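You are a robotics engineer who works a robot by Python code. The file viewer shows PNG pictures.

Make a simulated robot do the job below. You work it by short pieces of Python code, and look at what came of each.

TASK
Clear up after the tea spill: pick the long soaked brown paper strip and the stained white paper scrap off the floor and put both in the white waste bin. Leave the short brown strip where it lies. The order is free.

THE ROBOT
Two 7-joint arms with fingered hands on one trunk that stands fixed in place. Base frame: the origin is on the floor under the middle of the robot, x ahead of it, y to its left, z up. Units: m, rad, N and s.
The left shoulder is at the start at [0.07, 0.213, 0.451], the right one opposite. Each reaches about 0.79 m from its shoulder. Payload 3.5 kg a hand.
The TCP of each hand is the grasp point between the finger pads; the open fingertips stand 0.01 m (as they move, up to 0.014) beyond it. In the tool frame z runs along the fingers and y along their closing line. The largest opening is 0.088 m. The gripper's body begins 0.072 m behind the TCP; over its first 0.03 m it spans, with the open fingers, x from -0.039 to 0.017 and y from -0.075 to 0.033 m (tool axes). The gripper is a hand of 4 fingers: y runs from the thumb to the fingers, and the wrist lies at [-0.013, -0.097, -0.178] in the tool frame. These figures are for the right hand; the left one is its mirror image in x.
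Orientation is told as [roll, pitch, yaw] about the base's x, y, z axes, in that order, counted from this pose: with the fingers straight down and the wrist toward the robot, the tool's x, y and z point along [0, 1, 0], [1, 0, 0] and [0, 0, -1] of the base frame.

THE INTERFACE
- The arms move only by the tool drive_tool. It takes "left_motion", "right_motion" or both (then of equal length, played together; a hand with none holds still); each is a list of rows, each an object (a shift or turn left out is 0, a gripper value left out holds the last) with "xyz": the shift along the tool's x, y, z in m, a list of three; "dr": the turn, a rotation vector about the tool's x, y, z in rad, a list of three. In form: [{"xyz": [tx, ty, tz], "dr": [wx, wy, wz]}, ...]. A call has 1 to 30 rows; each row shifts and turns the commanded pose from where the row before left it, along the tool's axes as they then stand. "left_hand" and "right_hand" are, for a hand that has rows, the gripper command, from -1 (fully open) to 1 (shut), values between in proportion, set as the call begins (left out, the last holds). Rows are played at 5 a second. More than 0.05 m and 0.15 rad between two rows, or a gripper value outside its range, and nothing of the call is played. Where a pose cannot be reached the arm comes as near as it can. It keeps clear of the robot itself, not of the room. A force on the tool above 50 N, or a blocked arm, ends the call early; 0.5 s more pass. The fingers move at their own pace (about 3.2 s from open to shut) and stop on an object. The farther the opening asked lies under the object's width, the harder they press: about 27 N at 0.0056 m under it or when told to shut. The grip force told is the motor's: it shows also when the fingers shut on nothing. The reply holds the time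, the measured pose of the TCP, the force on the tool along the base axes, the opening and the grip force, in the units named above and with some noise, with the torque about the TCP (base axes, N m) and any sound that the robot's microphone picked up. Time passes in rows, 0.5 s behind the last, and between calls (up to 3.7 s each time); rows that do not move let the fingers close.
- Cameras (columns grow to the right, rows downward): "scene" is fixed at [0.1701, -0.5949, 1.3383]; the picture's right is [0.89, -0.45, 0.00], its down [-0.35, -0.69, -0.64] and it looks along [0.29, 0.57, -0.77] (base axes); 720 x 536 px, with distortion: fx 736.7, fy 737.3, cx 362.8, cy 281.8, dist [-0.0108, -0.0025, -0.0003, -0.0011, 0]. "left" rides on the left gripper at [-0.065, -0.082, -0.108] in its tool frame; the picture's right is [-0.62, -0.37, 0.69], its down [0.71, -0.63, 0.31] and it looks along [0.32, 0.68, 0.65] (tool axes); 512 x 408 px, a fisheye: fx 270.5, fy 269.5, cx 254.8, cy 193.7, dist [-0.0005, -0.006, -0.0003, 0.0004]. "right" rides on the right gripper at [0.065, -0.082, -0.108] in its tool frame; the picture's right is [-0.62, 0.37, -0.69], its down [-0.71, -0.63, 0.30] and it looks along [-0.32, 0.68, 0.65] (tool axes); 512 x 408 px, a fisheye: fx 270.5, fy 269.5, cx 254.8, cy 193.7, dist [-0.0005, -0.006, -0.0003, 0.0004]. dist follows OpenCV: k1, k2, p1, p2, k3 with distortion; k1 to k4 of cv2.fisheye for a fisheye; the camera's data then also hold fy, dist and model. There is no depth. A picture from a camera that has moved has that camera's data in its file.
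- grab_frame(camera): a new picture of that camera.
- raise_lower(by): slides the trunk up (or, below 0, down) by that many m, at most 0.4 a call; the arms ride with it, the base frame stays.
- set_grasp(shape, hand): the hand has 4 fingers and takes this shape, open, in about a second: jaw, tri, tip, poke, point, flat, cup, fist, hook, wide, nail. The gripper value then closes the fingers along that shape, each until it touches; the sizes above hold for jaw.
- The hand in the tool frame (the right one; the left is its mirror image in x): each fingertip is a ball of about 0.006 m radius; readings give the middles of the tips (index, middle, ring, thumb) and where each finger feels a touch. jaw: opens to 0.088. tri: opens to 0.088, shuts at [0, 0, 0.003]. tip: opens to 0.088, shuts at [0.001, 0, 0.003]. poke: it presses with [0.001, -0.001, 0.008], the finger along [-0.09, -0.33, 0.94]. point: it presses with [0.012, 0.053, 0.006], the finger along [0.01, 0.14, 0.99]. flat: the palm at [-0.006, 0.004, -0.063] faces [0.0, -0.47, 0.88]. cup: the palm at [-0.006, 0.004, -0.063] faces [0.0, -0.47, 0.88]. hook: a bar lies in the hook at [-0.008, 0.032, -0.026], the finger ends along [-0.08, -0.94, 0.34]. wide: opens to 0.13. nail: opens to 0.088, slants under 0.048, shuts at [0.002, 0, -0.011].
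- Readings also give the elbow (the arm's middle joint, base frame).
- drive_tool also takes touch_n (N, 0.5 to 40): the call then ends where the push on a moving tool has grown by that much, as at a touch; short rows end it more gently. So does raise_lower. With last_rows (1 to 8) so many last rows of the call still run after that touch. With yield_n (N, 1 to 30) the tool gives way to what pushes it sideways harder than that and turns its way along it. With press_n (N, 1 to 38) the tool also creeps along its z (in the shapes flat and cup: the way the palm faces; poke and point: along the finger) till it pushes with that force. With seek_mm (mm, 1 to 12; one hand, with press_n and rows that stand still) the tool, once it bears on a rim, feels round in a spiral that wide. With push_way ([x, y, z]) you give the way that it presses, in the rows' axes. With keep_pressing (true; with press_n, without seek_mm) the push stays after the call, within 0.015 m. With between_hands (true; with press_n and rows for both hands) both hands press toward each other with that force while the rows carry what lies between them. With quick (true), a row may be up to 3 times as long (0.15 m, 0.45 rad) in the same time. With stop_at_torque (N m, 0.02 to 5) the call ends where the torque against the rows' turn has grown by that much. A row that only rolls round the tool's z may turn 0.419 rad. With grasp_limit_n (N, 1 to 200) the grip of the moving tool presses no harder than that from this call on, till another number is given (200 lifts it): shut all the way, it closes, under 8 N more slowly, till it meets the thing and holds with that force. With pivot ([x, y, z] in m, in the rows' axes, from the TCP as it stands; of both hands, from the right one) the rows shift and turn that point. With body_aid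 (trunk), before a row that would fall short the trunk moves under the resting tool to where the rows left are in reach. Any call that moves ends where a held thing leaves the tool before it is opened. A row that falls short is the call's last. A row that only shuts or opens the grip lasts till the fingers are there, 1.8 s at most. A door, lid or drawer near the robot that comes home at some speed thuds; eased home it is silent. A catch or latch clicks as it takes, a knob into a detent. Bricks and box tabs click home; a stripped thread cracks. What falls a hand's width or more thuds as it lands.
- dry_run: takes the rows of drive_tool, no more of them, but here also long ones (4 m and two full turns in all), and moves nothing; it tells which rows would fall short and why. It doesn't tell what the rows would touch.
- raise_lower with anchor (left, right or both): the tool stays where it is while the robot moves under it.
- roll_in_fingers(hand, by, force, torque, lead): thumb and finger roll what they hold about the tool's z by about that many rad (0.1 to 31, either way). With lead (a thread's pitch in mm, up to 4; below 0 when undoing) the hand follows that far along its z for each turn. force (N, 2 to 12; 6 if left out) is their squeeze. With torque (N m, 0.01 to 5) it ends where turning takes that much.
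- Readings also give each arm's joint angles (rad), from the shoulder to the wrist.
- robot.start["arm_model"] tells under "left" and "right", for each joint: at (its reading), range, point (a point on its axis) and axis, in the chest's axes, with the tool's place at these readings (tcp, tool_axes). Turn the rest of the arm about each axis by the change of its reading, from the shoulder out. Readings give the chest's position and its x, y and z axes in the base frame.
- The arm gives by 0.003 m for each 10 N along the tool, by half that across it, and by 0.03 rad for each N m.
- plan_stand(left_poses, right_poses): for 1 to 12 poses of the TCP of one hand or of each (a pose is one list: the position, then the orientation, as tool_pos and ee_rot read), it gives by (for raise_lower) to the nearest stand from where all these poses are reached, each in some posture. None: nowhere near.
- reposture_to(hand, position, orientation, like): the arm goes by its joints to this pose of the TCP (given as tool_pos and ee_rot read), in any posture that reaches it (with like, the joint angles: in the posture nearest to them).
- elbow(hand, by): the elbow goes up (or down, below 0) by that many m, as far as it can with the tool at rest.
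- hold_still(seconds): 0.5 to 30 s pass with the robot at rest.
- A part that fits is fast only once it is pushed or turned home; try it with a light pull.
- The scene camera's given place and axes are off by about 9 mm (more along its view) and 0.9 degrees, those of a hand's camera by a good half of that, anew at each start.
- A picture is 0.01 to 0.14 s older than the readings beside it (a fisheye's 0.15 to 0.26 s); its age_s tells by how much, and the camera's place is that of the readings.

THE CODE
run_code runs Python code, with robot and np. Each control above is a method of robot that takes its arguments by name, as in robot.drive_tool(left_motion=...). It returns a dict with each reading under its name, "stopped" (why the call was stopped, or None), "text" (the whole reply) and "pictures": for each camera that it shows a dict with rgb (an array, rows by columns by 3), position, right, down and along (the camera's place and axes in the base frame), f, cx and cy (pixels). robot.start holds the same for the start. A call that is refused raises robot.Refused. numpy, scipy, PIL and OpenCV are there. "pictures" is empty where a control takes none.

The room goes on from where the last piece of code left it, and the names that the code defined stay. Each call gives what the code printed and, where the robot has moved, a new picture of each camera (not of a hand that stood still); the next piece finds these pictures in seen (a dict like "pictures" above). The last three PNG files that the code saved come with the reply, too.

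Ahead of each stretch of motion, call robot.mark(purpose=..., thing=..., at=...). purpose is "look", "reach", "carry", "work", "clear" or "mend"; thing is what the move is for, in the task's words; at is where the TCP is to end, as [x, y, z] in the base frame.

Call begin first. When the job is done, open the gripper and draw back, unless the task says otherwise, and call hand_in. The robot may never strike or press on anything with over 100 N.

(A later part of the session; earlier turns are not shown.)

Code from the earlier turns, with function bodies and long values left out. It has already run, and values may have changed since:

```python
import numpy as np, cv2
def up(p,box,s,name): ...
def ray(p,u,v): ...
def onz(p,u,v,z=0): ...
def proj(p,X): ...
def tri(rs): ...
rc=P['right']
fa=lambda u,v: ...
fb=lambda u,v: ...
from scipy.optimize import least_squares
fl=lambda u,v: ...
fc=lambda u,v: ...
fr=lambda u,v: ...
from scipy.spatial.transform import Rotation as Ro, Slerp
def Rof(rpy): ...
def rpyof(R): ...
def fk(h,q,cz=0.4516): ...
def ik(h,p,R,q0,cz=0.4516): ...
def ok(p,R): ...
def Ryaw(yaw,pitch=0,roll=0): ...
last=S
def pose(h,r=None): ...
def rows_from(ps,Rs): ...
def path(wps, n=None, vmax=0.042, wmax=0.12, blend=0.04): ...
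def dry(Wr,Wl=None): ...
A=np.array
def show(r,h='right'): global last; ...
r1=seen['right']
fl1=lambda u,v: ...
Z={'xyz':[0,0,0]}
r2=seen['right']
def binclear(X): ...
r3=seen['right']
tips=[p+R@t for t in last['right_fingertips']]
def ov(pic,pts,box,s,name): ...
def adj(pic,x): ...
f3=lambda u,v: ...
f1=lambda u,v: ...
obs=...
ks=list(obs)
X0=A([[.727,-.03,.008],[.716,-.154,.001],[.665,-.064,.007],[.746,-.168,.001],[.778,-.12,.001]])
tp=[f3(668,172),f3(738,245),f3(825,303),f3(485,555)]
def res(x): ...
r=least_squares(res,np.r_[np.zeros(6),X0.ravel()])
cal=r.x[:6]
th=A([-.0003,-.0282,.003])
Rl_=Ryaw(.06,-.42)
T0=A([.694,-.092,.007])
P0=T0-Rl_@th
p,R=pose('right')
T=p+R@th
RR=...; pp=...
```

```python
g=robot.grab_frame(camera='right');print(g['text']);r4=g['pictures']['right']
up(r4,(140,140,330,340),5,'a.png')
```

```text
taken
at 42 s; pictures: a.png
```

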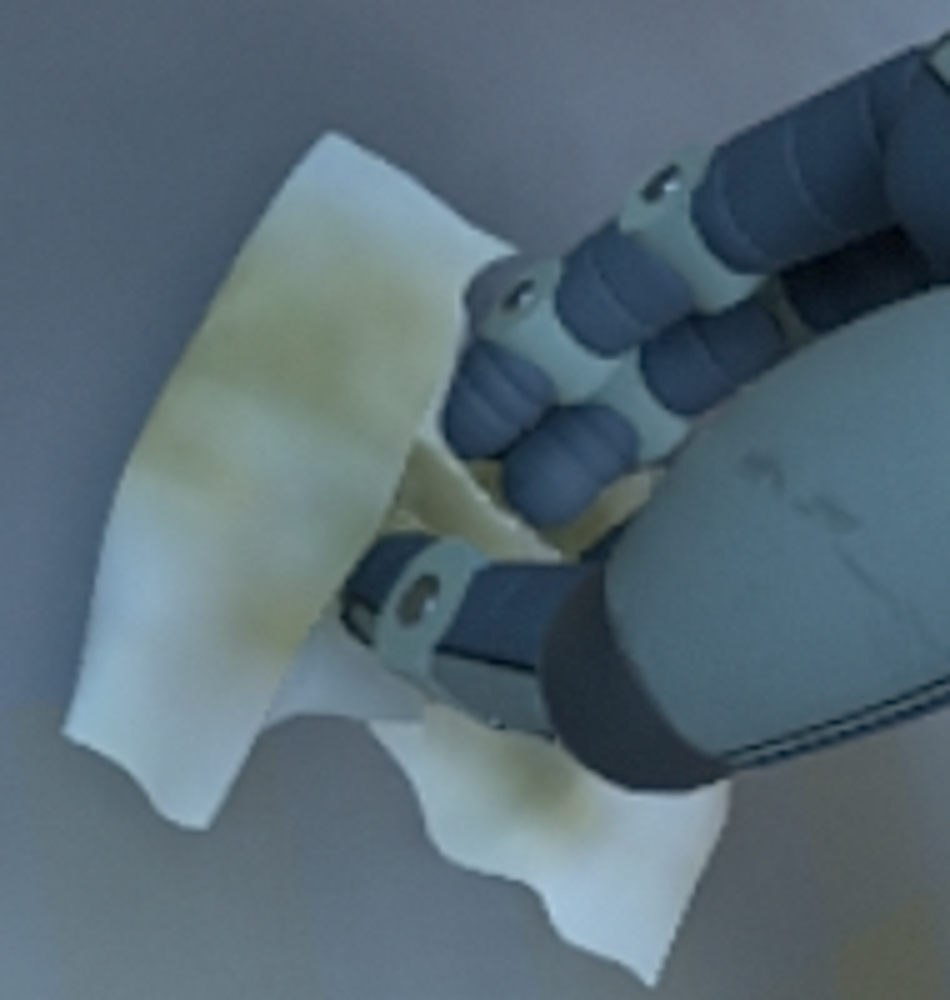

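```python
robot.mark(purpose='reach',thing='stained white paper scrap',at=[.672,-.079,.011])
show(robot.drive_tool(right_motion=[Z]*5,right_hand=1,press_n=3.5))
if last['right_width']<.008:
    robot.mark(purpose='carry',thing='stained white paper scrap',at=[.58,.205,.36])
    p,R=pose('right')
    d=[(0,0),(0,.006),(-.001,.016),(-.003,.031),(-.006,.052),(-.011,.078),(-.016,.104),(-.019,.12)]
    pp=[p+[a,0,b] for a,b in d];RR=[R]*3+[Ryaw(.5*(b-.016),-.6*(b-.016)) for a,b in d[3:]]
    show(robot.drive_tool(right_motion=rows_from(pp,RR)))
```

```text
t 44.1 stopped None
   time: 44.1
   right_tool_pos: [0.6744, -0.0799, 0.0101]
   right_ee_rot: [0.007, -0.007, 0.0]
   right_ft_force: [0.8, -1.6, 5.0]
   right_mean force: [-0.43, -0.28, 4.63]
   right_moment: [0.01, -0.01, -0.03]
   right_width: 0.0001
   right_finger_force: 27.2
   right_shape: jaw
   right_fingertips: [[0.0057, 0.0051, 0.0028], [-0.0113, 0.001, 0.0017], [-0.0229, -0.0011, -0.0004], [0.0006, -0.0028, -0.0001]]
   right_touch: [[0.0057, 0.0061, 0.0093], -, -, -]
   right_joint angles: [1.302, -0.147, 0.527, 0.429, 0.412, -0.096, -0.4]
   right_elbow: [0.3437, -0.1556, 0.3535]
   right joints allow a turn about the tool's z of: [0.0, -0.524]
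   trunk travel left (down, up): [-0.015, 0.825]
   chest position: [0.0017, 0.0009, 0.4527]
t 46.1 stopped None
   time: 46.1
   right_tool_pos: [0.6541, -0.0802, 0.1266]
   right_ee_rot: [-0.005, -0.052, 0.045]
   right_ft_force: [-1.1, 0.8, -0.2]
   right_moment: [-0.03, -0.01, 0.01]
   right_width: 0.0001
   right_finger_force: 27.4
   right_shape: jaw
   right_fingertips: [[0.0062, 0.0047, 0.0051], [-0.0108, 0.0, 0.0032], [-0.0229, -0.0011, -0.0004], [0.0019, -0.0029, 0.001]]
   right_joint angles: [1.785, 0.047, 0.623, 1.187, 0.503, 0.154, -0.309]
   right_elbow: [0.3642, -0.2105, 0.4922]
   right joints allow a turn about the tool's z of: [0.698, -1.222]
   trunk travel left (down, up): [-0.015, 0.825]
   chest position: [0.002, 0.0008, 0.4527]
at 46 s; pictures: scene, right
```

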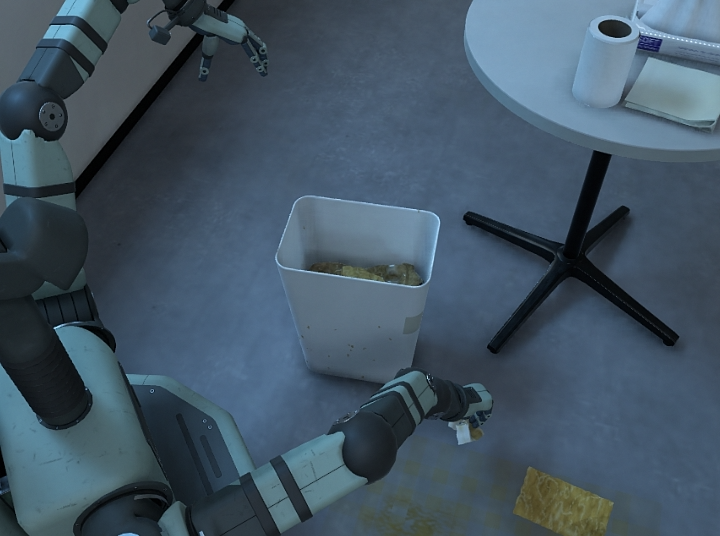

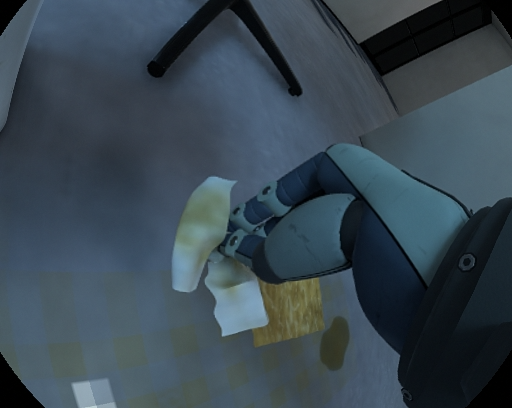

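```python
W=[pose('right'),(A([.61,-.065,.48]),Ryaw(.4,-.3)),(A([.578,.208,.475]),Ryaw(.8,-.40)),(A([.578,.210,.352]),Ryaw(.8,-.36))]
pp,RR=path(W,vmax=.04,blend=.03)
rows=rows_from(pp,RR)
for nm,x in dict(paper=[-.03,0,.06],paper2=[.04,0,.03],cam=[.065,-.082,-.108],back=[.02,.06,-.05]).items():
    print(nm,min(binclear(p+R@x) for p,R in zip(pp,RR)))
t=robot.dry_run(right_motion=rows)['text'];print(len(rows),t)
if t.startswith('every'):
    show(robot.drive_tool(right_motion=rows))
    g=robot.grab_frame(camera='left')['pictures']['left'];up(g,(290,0,512,240),4,'a.png')
```

```text
paper 0.05126421746910302
paper2 0.07244784600469674
cam 0.054909405564303175
back 0.0675473715631802
21 every row is in reach
right fingertips at the last pose, as now bent (base frame): [[0.575, 0.219, 0.352], [0.584, 0.203, 0.351], [0.591, 0.193, 0.353], [0.573, 0.209, 0.352]]
t 50.9 stopped None
   time: 50.9
   right_tool_pos: [0.5743, 0.2097, 0.3536]
   right_ee_rot: [-0.001, -0.364, 0.809]
   right_ft_force: [-0.1, 0.1, -0.5]
   right_moment: [0.0, -0.02, -0.02]
   right_width: 0.0001
   right_finger_force: 27.3
   right_shape: jaw
   right_fingertips: [[0.0062, 0.0047, 0.0051], [-0.0108, 0.0, 0.0032], [-0.0229, -0.0011, -0.0004], [0.0019, -0.0029, 0.001]]
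   right_joint angles: [2.175, -0.211, 0.894, 1.267, 0.251, 0.019, -0.557]
   right_elbow: [0.314, -0.1298, 0.5962]
   right joints allow a turn about the tool's z of: [0.524, -1.047]
   trunk travel left (down, up): [-0.015, 0.825]
   chest position: [0.0018, 0.0011, 0.4523]
at 51 s; pictures: scene, right, a.png
```

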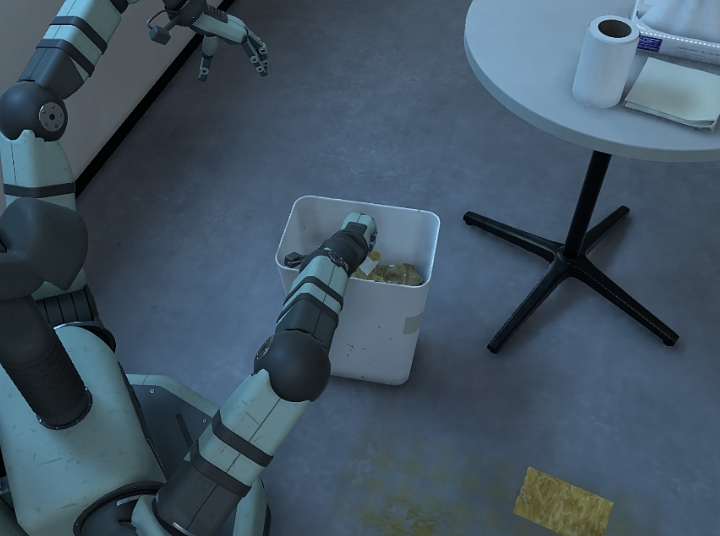

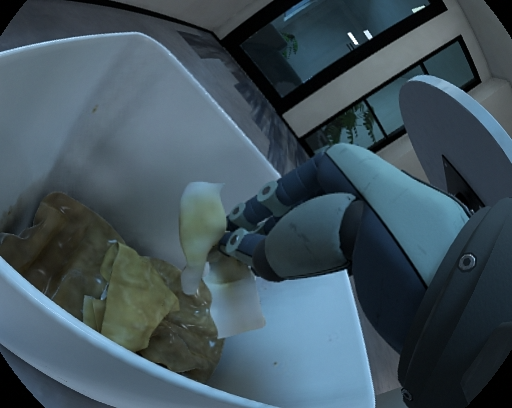

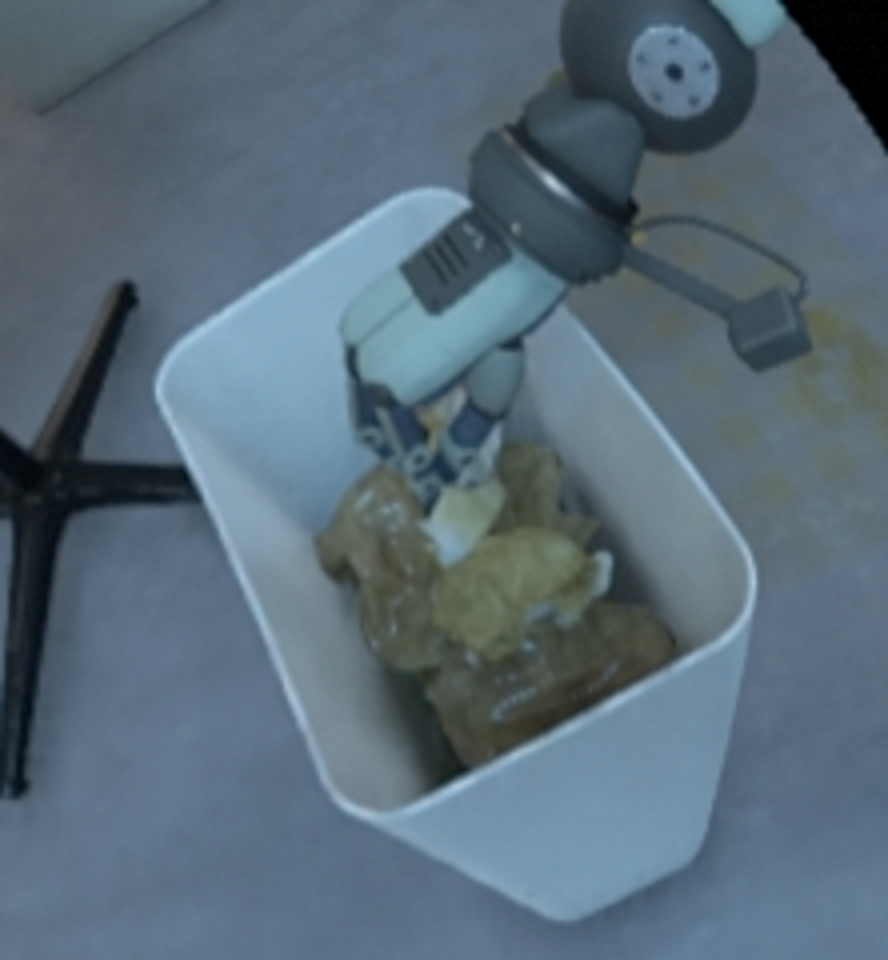

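```python
robot.mark(purpose='clear',thing='stained white paper scrap',at=[.576,.21,.353])
show(robot.drive_tool(right_motion=[Z]*8,right_hand=-0.25))
g=robot.grab_frame(camera='left')['pictures']['left'];up(g,(290,0,512,240),4,'a.png')
```

```text
t 53.6 stopped None
   time: 53.6
   right_tool_pos: [0.5742, 0.2096, 0.3539]
   right_ee_rot: [-0.001, -0.364, 0.809]
   right_ft_force: [0.9, -0.3, -0.2]
   right_mean force: [0.18, -0.02, -0.11]
   right_moment: [0.02, -0.01, 0.01]
   right_width: 0.0538
   right_finger_force: 0.0
   right_shape: jaw
   right_fingertips: [[0.0047, 0.0347, 0.0028], [-0.0095, 0.0338, 0.0029], [-0.023, 0.0349, 0.0001], [-0.0006, -0.0338, 0.0024]]
   right_joint angles: [2.175, -0.211, 0.895, 1.267, 0.253, 0.017, -0.557]
   right_elbow: [0.314, -0.1298, 0.5962]
   right joints allow a turn about the tool's z of: [0.524, -1.047]
   trunk travel left (down, up): [-0.015, 0.825]
   chest position: [0.0018, 0.0011, 0.4523]
at 54 s; pictures: scene, right, a.png
```

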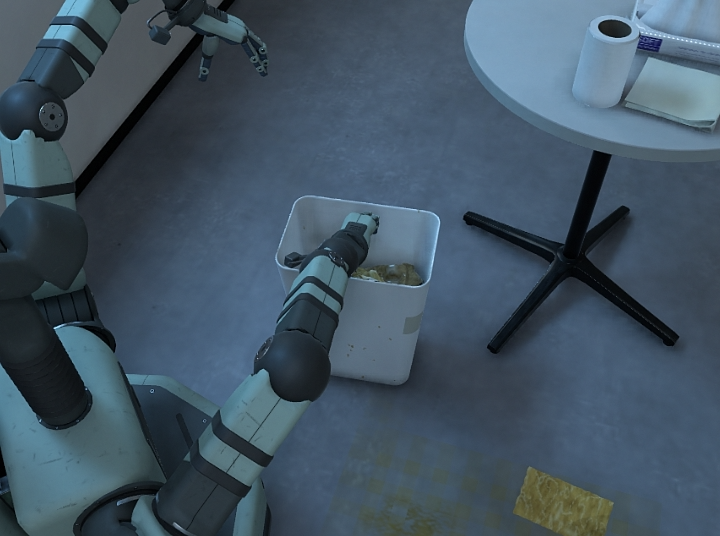

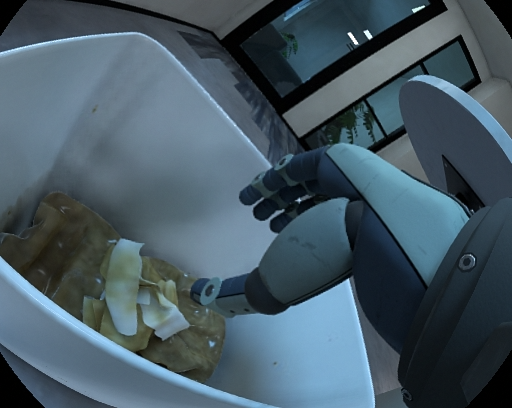

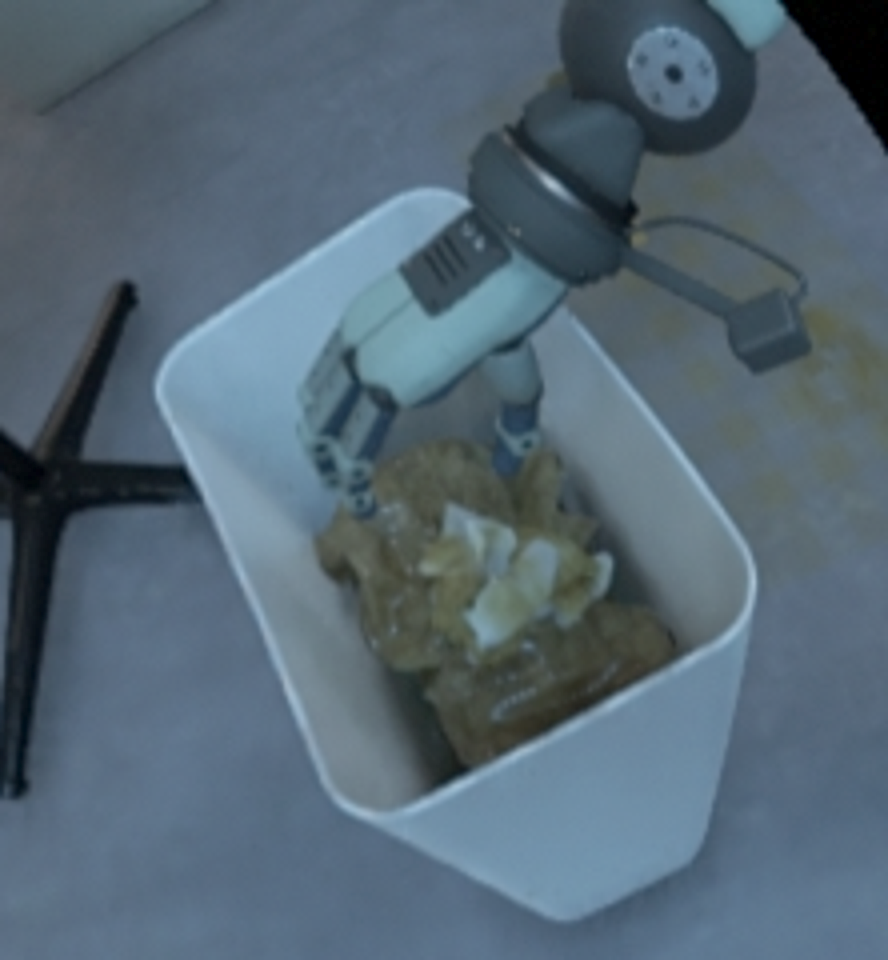

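```python
robot.mark(purpose='clear',thing='white waste bin',at=[.54,-.03,.53])
W=[pose('right'),(A([.57,.195,.47]),Ryaw(.8,-.40)),(A([.54,-.03,.53]),Ryaw(.45,-.25))]
pp,RR=path(W,vmax=.04,blend=.03);rows=rows_from(pp,RR)
t=robot.dry_run(right_motion=rows)['text'];print(len(rows),t)
if t.startswith('every'):
    show(robot.drive_tool(right_motion=rows,right_hand=-1))
    g=robot.grab_frame(camera='left')['pictures']['left'];up(g,(290,0,512,240),4,'a.png')
```

```text
11 every row is in reach
right fingertips at the last pose, as now bent (base frame): [[0.569, -0.011, 0.535], [0.575, -0.023, 0.535], [0.58, -0.036, 0.538], [0.511, -0.044, 0.519]]
t 56.2 stopped None
   time: 56.2
   right_tool_pos: [0.5399, -0.0297, 0.5299]
   right_ee_rot: [0.0, -0.252, 0.451]
   right_ft_force: [-0.1, -0.8, 0.7]
   right_moment: [0.01, -0.03, 0.01]
   right_width: 0.0803
   right_finger_force: 0.1
   right_shape: jaw
   right_fingertips: [[0.0049, 0.0492, 0.0022], [-0.0082, 0.0502, 0.0028], [-0.0232, 0.0498, -0.0003], [0.0004, -0.0502, 0.0008]]
   right_joint angles: [2.719, 0.323, 0.901, 1.669, 0.625, -0.302, -0.452]
   right_elbow: [0.2062, -0.2834, 0.7045]
   right joints allow a turn about the tool's z of: [1.222, -2.094]
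   trunk travel left (down, up): [-0.015, 0.825]
   chest position: [0.0015, 0.0003, 0.4521]
at 56 s; pictures: scene, right, a.png
```

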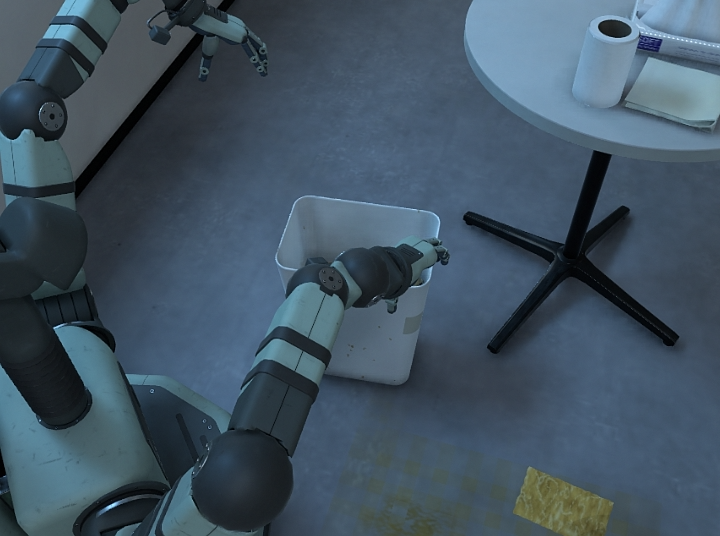

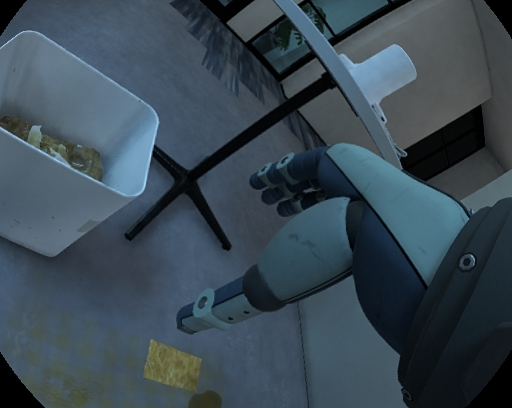

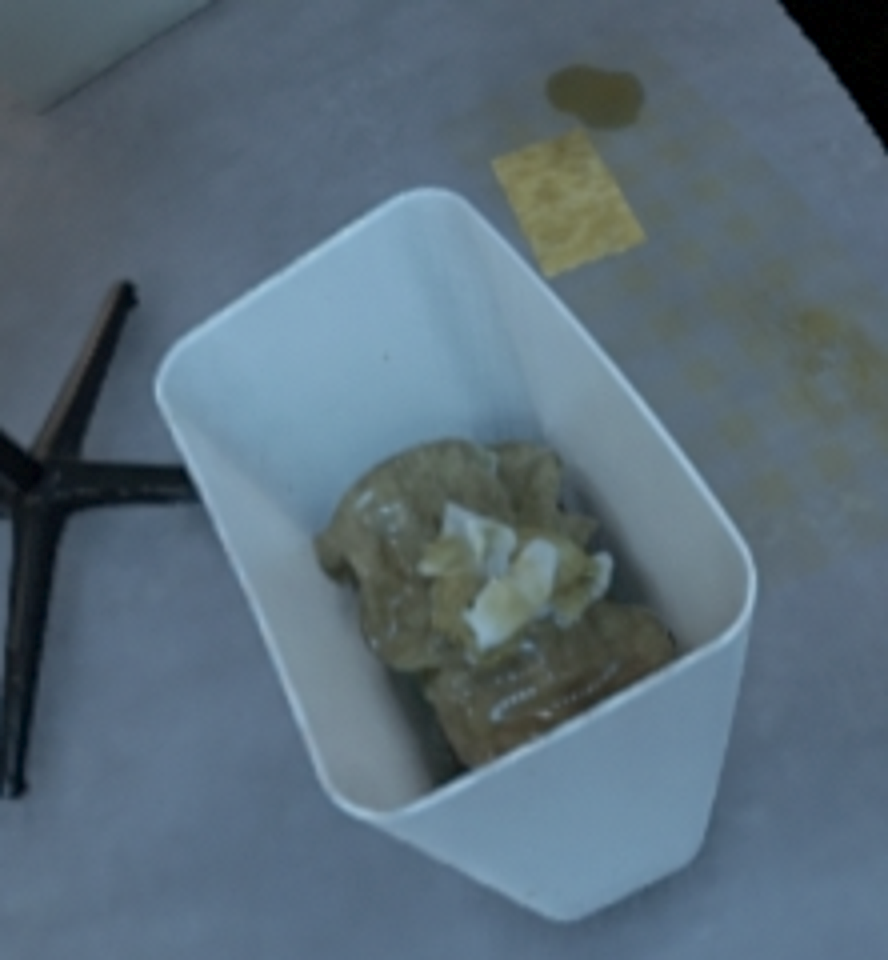

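Request:
hand_in()

```text
Handed in.
```

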